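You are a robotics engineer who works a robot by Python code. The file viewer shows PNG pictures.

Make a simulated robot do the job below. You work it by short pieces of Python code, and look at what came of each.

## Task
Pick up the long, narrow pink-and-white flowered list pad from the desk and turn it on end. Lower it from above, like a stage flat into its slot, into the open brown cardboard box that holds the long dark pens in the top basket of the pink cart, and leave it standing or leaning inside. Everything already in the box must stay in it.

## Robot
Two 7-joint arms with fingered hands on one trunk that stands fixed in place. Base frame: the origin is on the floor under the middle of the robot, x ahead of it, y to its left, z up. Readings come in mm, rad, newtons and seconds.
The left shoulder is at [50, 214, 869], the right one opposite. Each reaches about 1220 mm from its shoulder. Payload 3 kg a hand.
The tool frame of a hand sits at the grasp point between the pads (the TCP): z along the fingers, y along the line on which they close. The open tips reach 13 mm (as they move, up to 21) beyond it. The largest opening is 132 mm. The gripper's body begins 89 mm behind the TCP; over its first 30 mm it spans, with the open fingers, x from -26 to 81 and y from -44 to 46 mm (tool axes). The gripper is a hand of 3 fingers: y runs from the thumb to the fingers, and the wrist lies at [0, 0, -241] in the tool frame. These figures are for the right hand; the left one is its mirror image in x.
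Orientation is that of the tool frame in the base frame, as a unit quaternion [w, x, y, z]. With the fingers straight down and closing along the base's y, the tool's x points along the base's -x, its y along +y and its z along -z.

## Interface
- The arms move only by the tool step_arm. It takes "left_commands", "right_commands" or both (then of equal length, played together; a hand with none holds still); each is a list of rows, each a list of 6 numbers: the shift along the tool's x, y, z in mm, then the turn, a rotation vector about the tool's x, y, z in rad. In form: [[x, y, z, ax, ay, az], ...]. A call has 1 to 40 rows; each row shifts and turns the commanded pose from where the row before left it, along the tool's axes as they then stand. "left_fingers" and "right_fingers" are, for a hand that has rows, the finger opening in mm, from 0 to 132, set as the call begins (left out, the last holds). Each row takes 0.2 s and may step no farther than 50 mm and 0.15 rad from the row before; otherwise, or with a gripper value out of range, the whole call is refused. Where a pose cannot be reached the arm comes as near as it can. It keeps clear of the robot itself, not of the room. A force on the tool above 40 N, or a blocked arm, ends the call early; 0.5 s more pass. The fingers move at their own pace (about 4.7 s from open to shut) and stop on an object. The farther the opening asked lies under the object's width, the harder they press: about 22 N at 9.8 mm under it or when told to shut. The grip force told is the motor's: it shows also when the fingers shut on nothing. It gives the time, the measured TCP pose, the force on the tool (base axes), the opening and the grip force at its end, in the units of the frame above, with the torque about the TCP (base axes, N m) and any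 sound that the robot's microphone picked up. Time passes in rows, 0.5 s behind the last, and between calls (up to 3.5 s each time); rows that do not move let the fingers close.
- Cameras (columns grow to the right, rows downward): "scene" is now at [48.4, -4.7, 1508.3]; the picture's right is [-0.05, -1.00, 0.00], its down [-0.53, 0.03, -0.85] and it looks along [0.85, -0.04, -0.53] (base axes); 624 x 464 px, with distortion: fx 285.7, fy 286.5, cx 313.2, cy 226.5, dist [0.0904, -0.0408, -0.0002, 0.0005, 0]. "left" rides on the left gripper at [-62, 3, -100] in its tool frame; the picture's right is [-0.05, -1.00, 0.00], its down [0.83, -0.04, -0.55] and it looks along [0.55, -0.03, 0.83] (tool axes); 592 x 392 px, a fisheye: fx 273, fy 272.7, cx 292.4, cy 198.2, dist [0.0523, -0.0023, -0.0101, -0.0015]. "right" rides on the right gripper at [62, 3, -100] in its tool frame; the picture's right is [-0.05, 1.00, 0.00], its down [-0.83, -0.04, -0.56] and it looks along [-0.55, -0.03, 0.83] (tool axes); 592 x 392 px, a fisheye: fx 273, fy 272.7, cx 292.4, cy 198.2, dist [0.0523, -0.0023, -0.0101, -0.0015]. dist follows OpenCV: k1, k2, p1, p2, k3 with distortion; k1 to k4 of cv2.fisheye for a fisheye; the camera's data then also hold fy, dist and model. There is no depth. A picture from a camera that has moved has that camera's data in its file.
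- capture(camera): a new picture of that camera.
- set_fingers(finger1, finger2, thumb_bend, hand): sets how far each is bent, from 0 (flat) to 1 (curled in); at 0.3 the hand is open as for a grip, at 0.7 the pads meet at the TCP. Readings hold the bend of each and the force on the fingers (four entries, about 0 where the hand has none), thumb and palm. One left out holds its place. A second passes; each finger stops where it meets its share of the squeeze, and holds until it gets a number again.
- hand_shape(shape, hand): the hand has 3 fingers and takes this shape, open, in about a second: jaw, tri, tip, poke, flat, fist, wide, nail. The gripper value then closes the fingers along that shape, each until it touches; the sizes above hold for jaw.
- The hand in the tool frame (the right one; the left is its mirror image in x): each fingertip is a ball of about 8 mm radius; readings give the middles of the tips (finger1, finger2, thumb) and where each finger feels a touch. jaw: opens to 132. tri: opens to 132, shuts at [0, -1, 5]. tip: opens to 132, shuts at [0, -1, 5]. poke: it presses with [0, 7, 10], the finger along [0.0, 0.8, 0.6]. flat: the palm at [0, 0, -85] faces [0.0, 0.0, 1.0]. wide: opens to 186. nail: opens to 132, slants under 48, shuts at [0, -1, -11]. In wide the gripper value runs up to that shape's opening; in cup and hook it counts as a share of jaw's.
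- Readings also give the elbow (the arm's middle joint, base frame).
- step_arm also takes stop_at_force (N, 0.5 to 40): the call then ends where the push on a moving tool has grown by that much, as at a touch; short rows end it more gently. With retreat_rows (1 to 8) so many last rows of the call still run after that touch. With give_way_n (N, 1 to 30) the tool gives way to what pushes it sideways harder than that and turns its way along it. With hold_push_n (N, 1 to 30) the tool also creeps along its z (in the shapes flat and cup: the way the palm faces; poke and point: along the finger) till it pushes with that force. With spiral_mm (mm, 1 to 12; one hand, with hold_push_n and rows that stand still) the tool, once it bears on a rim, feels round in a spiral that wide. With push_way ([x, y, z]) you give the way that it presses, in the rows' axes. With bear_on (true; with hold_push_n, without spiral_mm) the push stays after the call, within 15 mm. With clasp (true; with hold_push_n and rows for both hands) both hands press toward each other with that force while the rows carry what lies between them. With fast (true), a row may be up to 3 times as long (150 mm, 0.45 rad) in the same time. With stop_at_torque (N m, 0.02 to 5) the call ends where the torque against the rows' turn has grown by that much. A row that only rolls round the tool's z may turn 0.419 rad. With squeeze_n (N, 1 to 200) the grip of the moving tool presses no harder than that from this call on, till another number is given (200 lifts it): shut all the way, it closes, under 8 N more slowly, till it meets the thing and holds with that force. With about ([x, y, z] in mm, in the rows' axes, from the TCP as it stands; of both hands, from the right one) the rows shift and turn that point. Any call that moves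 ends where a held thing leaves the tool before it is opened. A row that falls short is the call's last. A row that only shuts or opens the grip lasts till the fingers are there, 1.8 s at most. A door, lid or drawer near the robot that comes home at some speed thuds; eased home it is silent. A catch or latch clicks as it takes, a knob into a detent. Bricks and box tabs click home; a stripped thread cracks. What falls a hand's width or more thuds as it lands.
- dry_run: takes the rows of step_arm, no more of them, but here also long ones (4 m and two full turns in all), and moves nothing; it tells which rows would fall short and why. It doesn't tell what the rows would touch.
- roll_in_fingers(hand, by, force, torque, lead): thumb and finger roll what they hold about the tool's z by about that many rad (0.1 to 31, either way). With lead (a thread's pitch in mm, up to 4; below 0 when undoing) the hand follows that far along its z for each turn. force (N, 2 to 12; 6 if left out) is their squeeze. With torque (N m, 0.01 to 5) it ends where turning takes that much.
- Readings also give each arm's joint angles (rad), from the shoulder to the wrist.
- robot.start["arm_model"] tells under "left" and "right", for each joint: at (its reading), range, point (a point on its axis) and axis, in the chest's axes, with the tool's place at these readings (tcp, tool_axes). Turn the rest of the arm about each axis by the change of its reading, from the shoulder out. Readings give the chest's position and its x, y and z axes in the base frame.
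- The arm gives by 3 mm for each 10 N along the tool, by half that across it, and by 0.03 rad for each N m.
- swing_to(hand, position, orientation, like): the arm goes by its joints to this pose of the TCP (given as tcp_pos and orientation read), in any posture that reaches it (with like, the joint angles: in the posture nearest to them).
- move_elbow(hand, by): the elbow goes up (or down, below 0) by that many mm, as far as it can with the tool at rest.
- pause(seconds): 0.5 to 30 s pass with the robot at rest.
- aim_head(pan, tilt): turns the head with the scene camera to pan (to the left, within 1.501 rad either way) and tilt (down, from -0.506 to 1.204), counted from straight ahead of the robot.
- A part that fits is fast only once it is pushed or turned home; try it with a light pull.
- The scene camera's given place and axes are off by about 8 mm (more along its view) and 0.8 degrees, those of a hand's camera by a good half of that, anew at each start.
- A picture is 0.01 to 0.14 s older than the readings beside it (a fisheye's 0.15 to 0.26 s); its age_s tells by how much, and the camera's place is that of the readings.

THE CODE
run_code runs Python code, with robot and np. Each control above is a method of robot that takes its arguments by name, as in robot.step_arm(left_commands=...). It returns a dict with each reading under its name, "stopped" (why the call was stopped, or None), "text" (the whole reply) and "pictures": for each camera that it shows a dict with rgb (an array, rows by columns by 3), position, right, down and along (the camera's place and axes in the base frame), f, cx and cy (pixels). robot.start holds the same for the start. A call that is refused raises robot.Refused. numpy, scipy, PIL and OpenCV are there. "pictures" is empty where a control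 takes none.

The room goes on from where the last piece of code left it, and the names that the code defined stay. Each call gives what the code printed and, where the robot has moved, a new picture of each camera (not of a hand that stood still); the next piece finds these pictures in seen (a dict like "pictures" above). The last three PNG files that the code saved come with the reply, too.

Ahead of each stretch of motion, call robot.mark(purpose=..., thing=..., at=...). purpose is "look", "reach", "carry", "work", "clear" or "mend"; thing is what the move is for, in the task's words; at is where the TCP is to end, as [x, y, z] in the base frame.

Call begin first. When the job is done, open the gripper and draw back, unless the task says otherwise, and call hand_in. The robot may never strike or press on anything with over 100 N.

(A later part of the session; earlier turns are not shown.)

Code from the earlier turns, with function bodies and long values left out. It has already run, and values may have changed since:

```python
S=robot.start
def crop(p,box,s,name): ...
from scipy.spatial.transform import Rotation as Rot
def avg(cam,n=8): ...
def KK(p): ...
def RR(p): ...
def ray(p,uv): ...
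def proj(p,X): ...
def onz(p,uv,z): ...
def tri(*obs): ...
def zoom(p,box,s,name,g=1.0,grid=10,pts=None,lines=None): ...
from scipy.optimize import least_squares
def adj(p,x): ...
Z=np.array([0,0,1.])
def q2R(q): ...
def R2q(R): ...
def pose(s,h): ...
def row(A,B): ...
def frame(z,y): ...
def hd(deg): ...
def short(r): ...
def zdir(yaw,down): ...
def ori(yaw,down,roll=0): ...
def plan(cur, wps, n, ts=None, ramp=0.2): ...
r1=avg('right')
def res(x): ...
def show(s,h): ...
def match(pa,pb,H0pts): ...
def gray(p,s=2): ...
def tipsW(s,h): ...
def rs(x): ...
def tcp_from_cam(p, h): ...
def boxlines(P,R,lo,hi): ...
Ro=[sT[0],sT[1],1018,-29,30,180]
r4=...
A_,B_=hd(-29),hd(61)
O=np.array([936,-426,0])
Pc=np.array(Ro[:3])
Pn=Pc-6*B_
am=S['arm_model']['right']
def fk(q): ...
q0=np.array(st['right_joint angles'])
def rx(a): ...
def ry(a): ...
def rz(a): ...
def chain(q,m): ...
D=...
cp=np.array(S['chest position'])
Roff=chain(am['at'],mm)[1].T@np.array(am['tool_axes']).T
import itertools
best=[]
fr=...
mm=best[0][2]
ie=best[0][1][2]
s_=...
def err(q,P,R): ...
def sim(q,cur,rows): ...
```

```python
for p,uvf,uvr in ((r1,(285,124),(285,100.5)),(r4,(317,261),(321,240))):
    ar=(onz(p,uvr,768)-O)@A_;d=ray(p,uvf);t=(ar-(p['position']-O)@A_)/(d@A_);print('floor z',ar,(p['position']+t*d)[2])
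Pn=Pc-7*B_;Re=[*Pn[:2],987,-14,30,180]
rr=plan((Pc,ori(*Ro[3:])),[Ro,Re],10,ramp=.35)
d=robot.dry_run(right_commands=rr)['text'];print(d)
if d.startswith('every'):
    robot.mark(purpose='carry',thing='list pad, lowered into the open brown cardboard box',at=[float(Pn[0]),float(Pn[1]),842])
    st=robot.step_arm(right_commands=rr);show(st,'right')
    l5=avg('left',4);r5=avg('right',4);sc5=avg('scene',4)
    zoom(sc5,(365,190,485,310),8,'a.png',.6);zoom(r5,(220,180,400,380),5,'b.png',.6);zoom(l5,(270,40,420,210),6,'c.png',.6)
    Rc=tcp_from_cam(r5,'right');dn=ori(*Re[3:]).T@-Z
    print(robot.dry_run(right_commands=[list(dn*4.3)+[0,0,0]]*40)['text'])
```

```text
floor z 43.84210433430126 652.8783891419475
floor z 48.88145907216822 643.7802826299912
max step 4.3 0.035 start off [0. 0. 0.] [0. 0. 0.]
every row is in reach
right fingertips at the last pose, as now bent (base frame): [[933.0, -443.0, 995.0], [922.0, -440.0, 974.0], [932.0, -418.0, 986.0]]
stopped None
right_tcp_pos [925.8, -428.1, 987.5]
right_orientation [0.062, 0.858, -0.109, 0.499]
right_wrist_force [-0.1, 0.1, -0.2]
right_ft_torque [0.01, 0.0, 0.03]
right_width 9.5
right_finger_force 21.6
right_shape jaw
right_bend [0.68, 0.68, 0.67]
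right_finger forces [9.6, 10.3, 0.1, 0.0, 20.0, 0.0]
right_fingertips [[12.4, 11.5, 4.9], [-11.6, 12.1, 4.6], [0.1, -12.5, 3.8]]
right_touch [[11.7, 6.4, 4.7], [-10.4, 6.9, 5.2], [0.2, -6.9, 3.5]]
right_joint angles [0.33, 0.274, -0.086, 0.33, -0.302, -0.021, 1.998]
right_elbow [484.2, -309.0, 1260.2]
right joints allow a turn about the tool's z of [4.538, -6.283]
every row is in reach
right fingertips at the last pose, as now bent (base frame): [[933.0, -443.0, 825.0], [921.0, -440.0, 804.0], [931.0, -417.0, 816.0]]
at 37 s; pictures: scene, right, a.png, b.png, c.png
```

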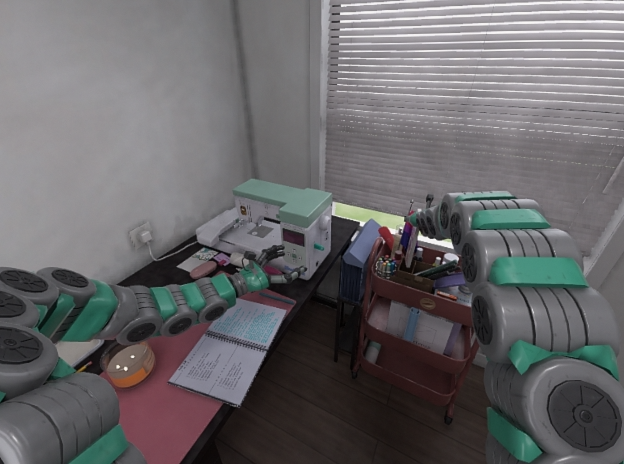

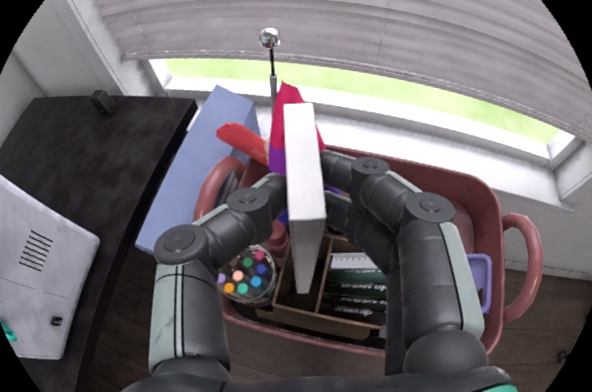

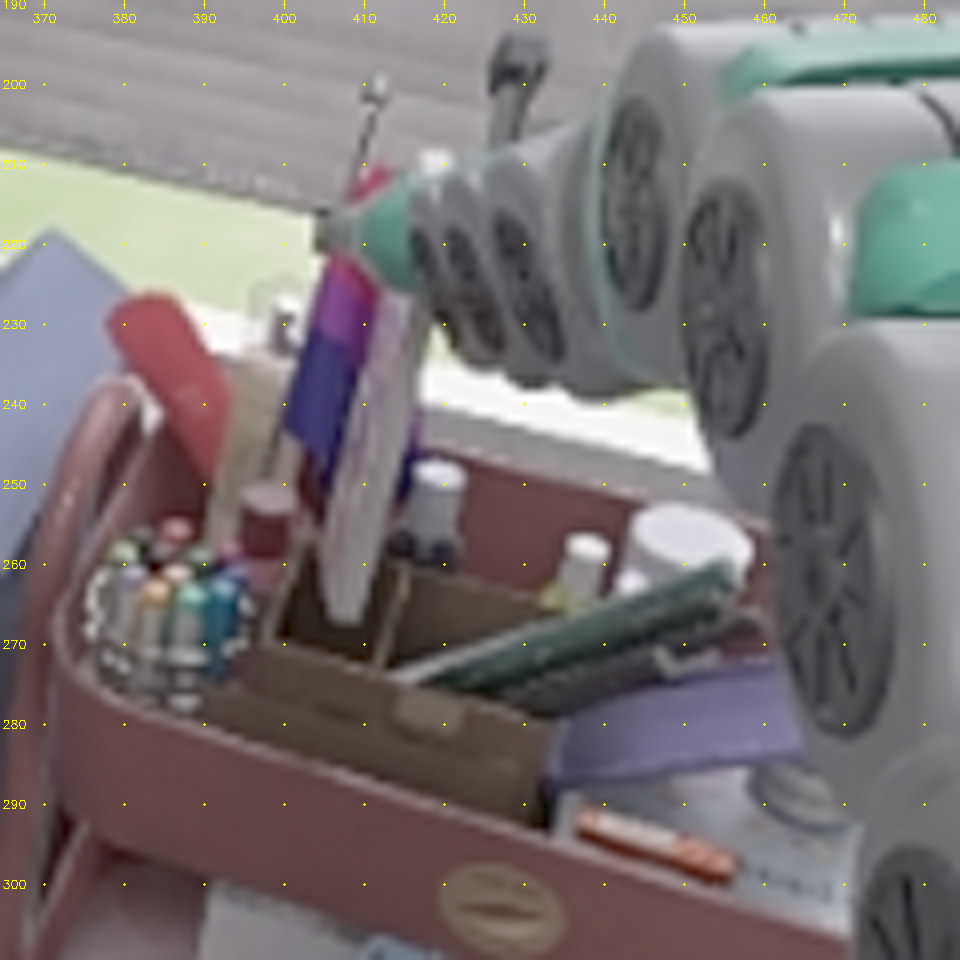

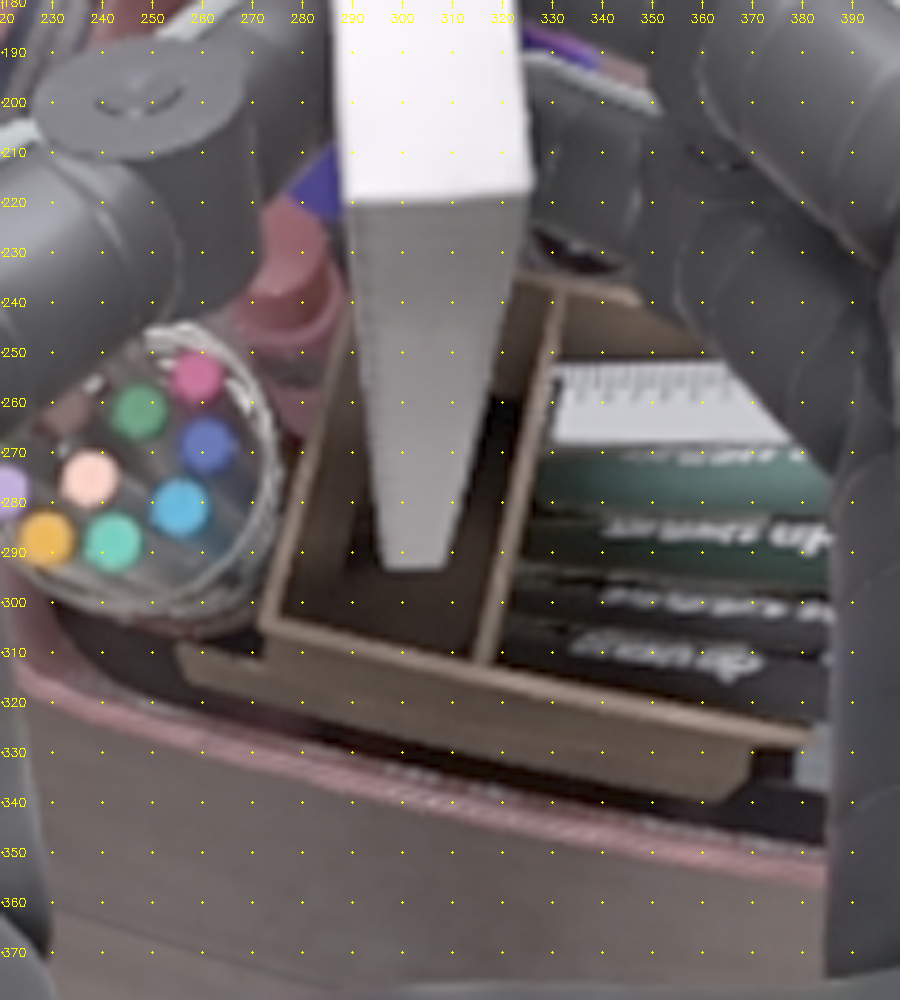

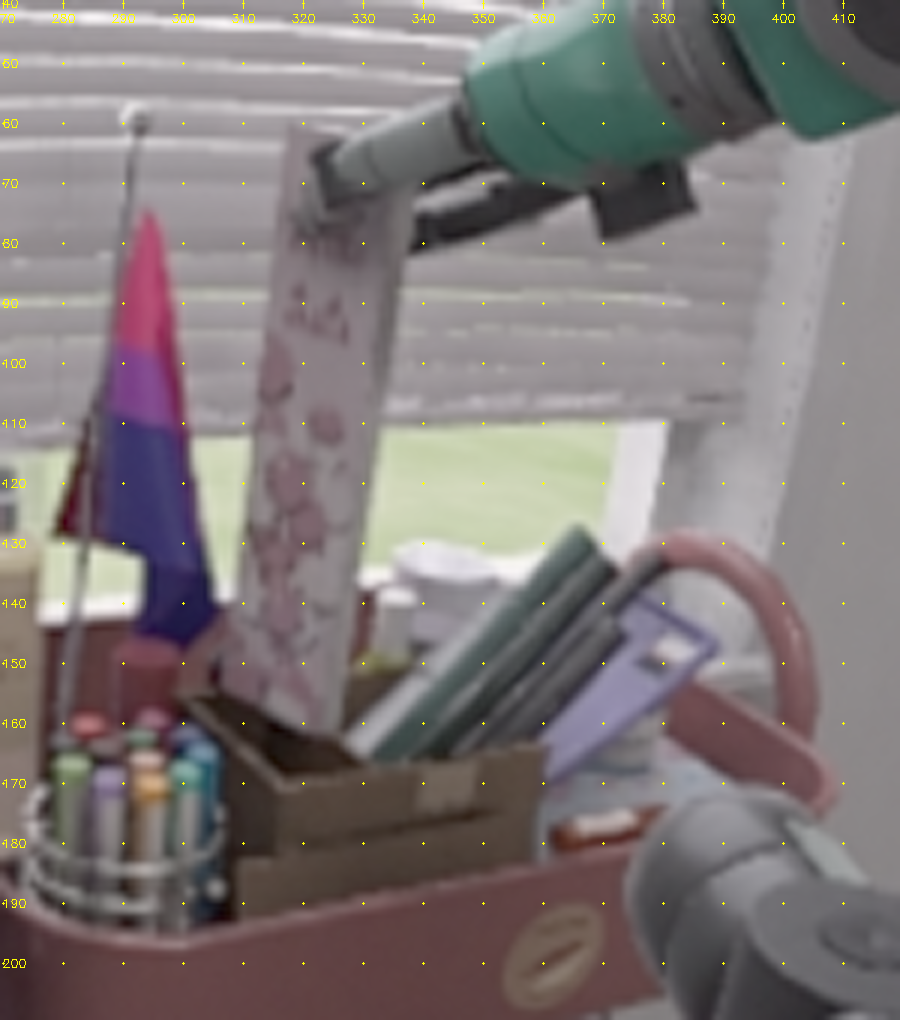

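```python
rows=[[float(x) for x in dn*d]+[0,0,0] for d in [5]*22+[4,3,2]]
st=robot.step_arm(right_commands=rows,stop_at_force=3);show(st,'right')
if st['stopped'] is None and st['right_wrist_force'][2]<2:
    st=robot.step_arm(right_commands=[[float(x) for x in dn*1.4]+[0,0,0]]*32,stop_at_force=2.5);show(st,'right')
l6=avg('left',4);r6=avg('right',4)
zoom(r6,(200,160,420,392),5,'b.png',.6);zoom(l6,(270,40,420,210),6,'c.png',.6)
```

```text
stopped None
right_tcp_pos [927.3, -429.3, 869.6]
right_orientation [0.062, 0.858, -0.108, 0.499]
right_wrist_force [0.1, 0.6, 0.7]
right_ft_torque [0.01, 0.0, 0.03]
right_width 9.5
right_finger_force 21.5
right_shape jaw
right_bend [0.68, 0.68, 0.67]
right_finger forces [9.7, 10.5, 0.0, 0.0, 19.9, 0.0]
right_fingertips [[12.4, 11.5, 4.9], [-11.6, 12.1, 4.6], [0.1, -12.5, 3.8]]
right_touch [[11.9, 7.2, 4.3], [-10.7, 5.8, 5.1], [0.2, -6.8, 4.0]]
right_joint angles [0.548, 0.326, -0.293, 0.326, 0.061, -0.08, 1.887]
right_elbow [509.0, -307.0, 1176.1]
right joints allow a turn about the tool's z of [1.92, -5.061]
stopped stopped in row 18 (right hand): the force on the tool changed by as much as was asked; the commanded pose now lies on the row's line, as far along as the tool got
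right_tcp_pos [927.6, -429.5, 847.6]
right_orientation [0.062, 0.858, -0.109, 0.499]
right_wrist_force [0.9, -0.6, 0.3]
right_ft_torque [0.06, -0.02, -0.02]
right_width 9.5
right_finger_force 22.1
right_shape jaw
right_bend [0.68, 0.68, 0.67]
right_finger forces [9.7, 11.0, 0.0, 0.0, 20.9, 0.0]
right_fingertips [[12.4, 11.1, 5.1], [-13.1, 10.7, 5.2], [-0.2, -12.9, 3.6]]
right_touch [[11.8, 5.5, 4.7], [-10.8, 5.5, 3.6], [0.0, -7.1, 3.7]]
right_joint angles [0.559, 0.34, -0.302, 0.323, 0.134, -0.089, 1.815]
right_elbow [514.2, -307.9, 1157.8]
right joints allow a turn about the tool's z of [1.745, -4.887]
at 47 s; pictures: scene, right, b.png, c.png
```

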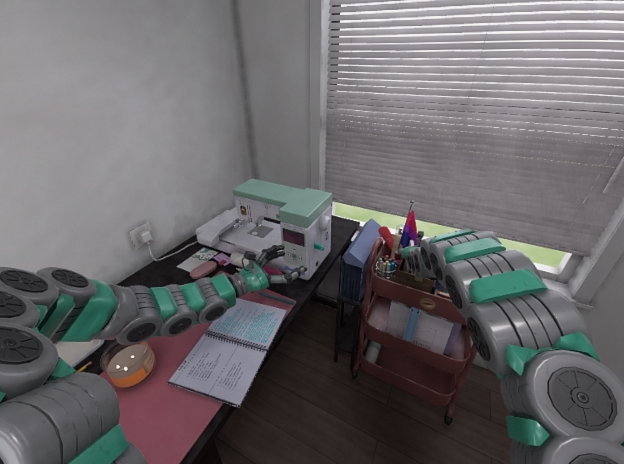

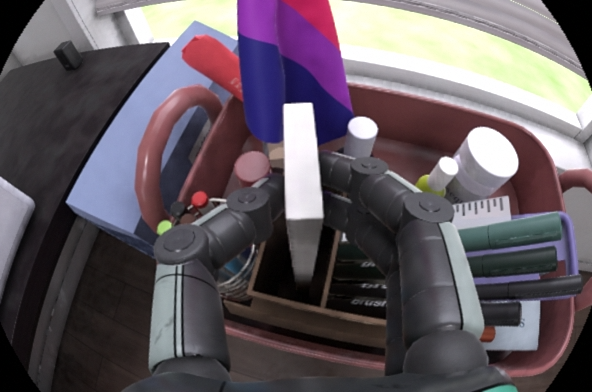

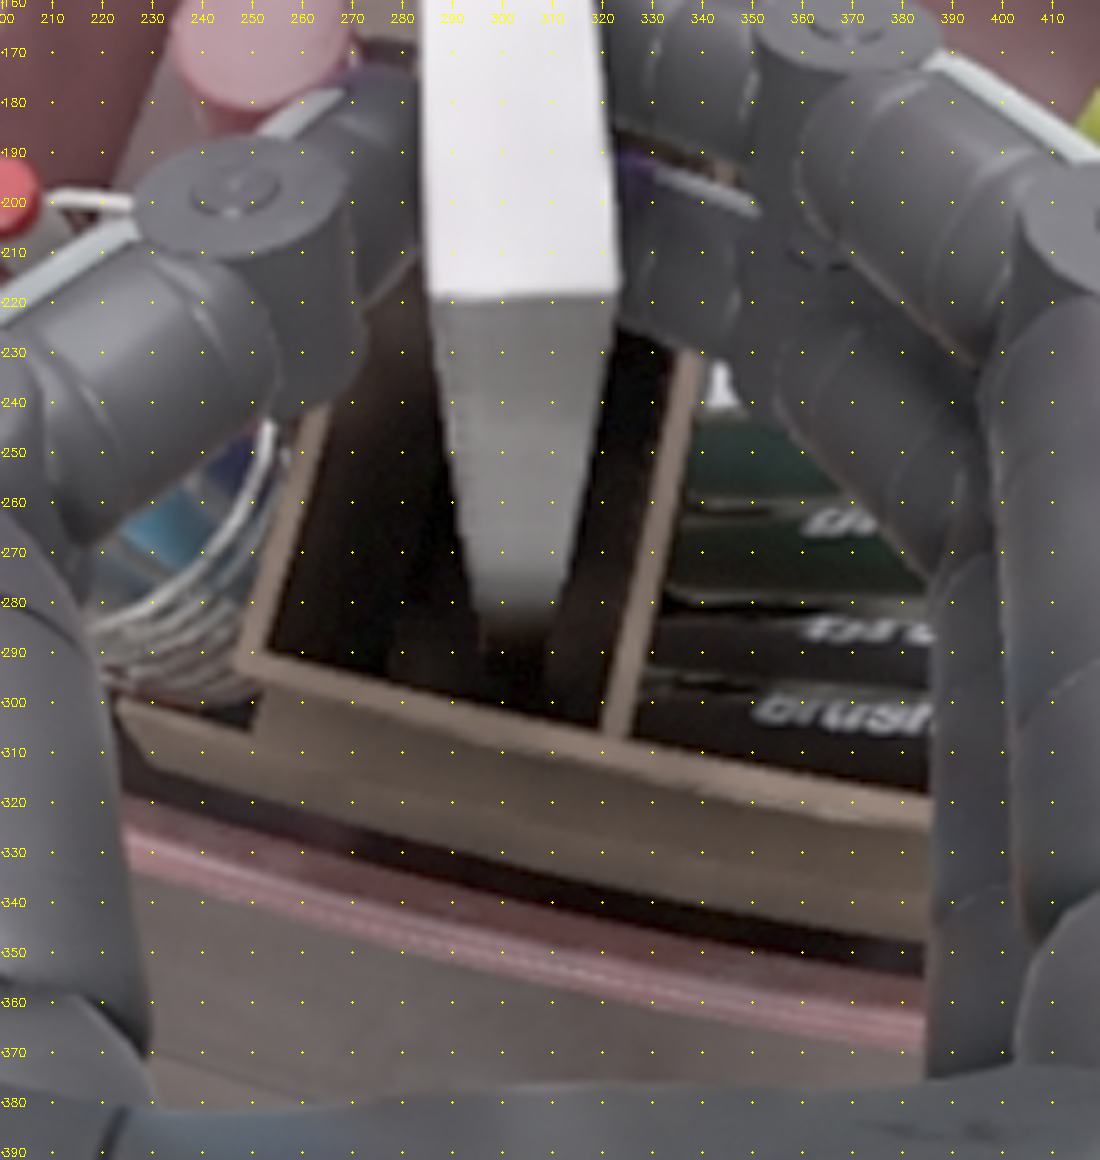

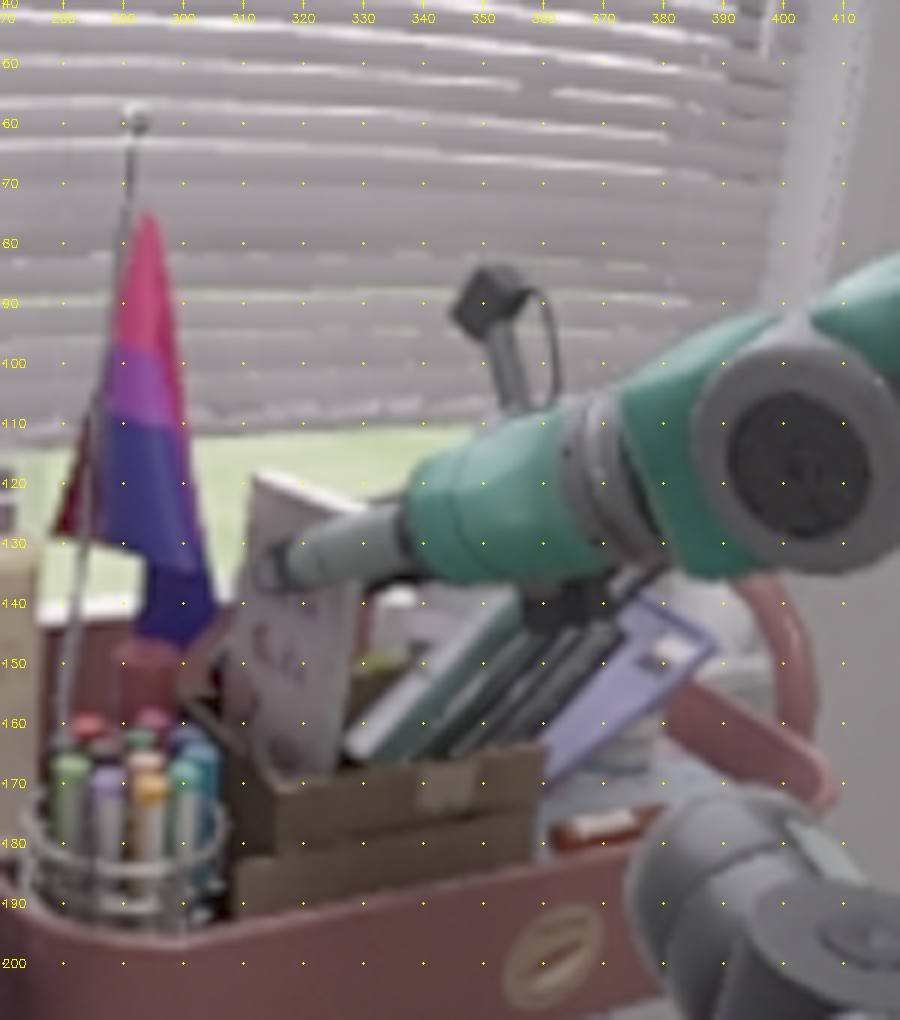

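```python
Rc=pose(st,'right')
rows=[[0]*6]*5+[[float(a),0,float(-b),0,0,0] for a,b in zip([0,0,1,3,6,9,11,11,8,3],[3,8,14,19,22,22,19,14,8,3])]
d=robot.dry_run(right_commands=rows)['text'];print(d)
end=Rc[0]+Rc[1]@np.array(rows).sum(0)[:3];print(end)
if d.startswith('every'):
    robot.mark(purpose='clear',thing='list pad standing in the cardboard box',at=[float(x) for x in end])
    st=robot.step_arm(right_commands=rows,right_fingers=80);print(st['text'])
    l7=avg('left',4);r7=avg('right',4)
    zoom(r7,(150,40,460,330),4,'b.png',.6,0);zoom(l7,(240,40,420,230),6,'c.png',.6,0)
```

```text
every row is in reach
right fingertips at the last pose, as now bent (base frame): [[849.0, -421.0, 966.0], [837.0, -418.0, 946.0], [848.0, -396.0, 956.0]]
[ 841.346 -407.625  958.098]
clock: 51.6
left_tcp_pos: [704.4, 24.4, 1000.0]
left_orientation: [0.628, 0.323, 0.626, -0.33]
left_wrist_force: [0.4, 0.4, 0.0]
left_ft_torque: [0.02, -0.02, 0.01]
left_width: 87.0
left_finger_force: 0.2
left_shape: jaw
left_bend: [0.43, 0.43, 0.44]
left_finger forces: [0.1, 0.1, 0.0, 0.0, 0.0, 0.0]
left_fingertips: [[-11.9, 51.8, 5.3], [12.4, 51.7, 5.9], [-0.3, -54.5, 4.0]]
left_joint angles: [-0.07, 0.23, 0.506, 0.51, 1.335, 0.297, -1.332]
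left_elbow: [401.9, 381.8, 1167.7]
right_tcp_pos: [839.2, -407.2, 960.4]
right_orientation: [0.06, 0.858, -0.108, 0.498]
right_wrist_force: [0.4, -0.4, -0.6]
right_ft_torque: [0.0, 0.02, 0.0]
right_width: 79.3
right_finger_force: 0.0
right_shape: jaw
right_bend: [0.46, 0.46, 0.46]
right_finger forces: [0.0, 0.0, 0.1, 0.1, 0.1, 0.0]
right_fingertips: [[12.0, 47.8, 4.6], [-12.1, 48.0, 5.3], [0.9, -49.0, 4.0]]
right_joint angles: [0.365, 0.211, -0.173, 0.445, -0.168, -0.117, 2.018]
right_elbow: [440.6, -271.0, 1280.1]
right joints allow a turn about the tool's z of: [2.967, -6.109]
chest position: [-0.1, -0.6, 953.2]
chest axes: [[1.0, 0.0, 0.0], [0.0, 1.0, 0.0], [0.0, 0.0, 1.0]]
head pan, tilt: [-0.049, 0.555]
at 52 s; pictures: scene, right, b.png, c.png
```

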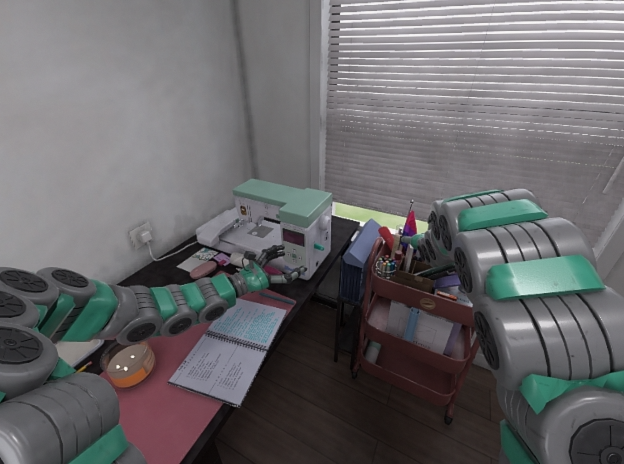

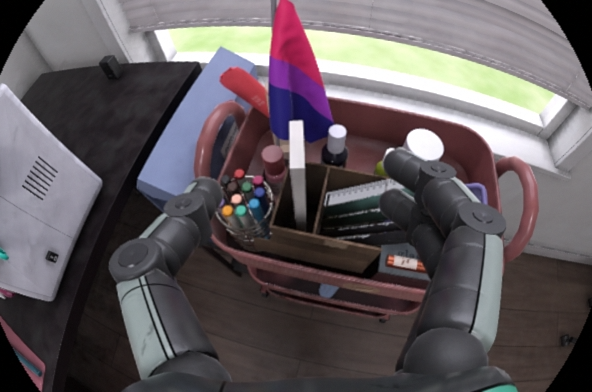

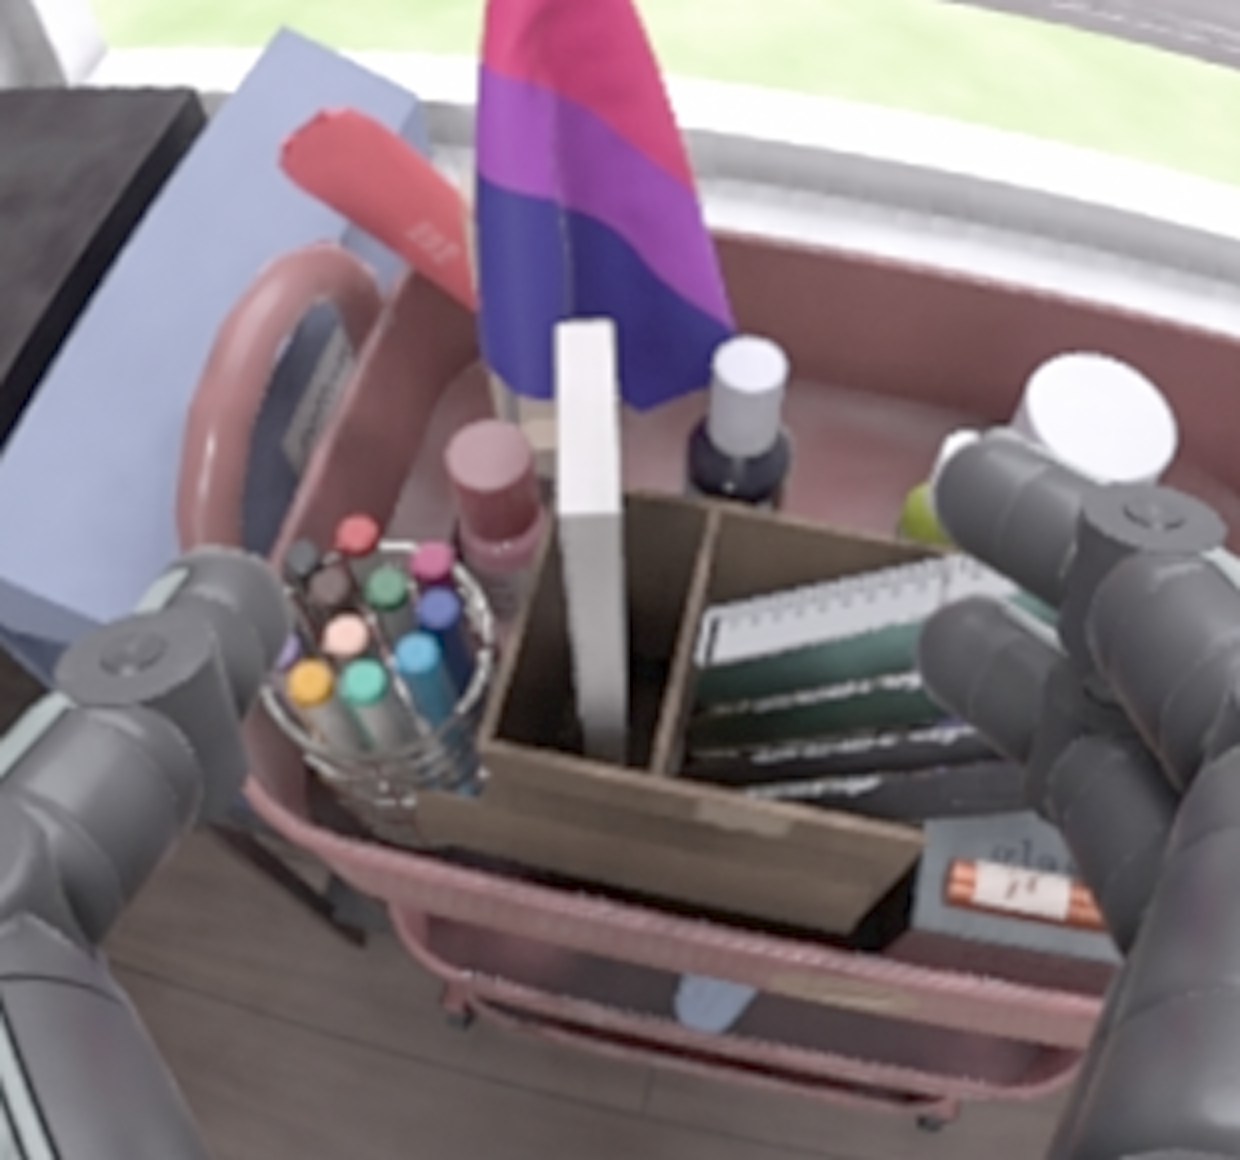

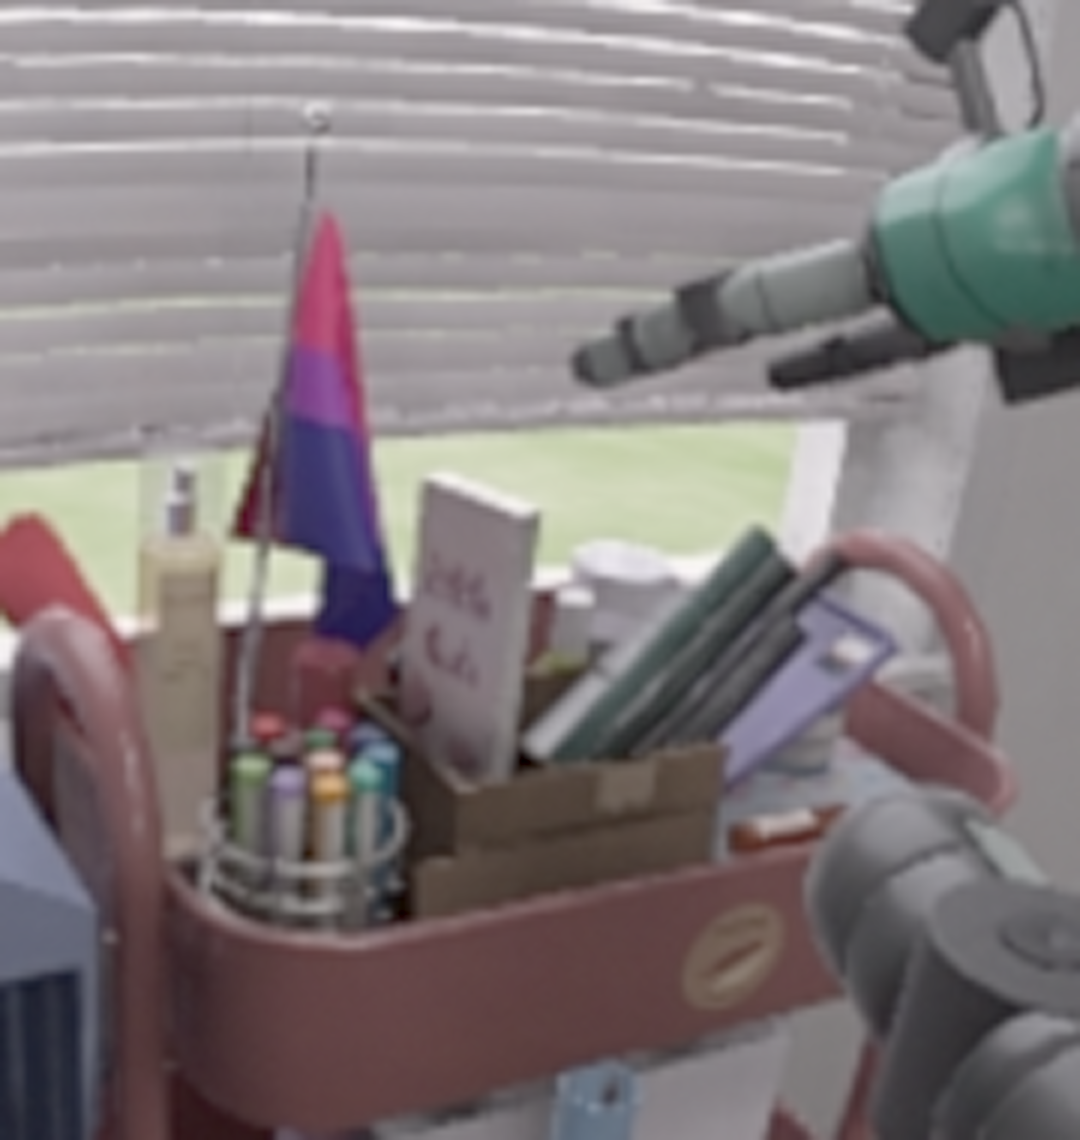

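Request:
hand_in()

```text
Handed in.
```

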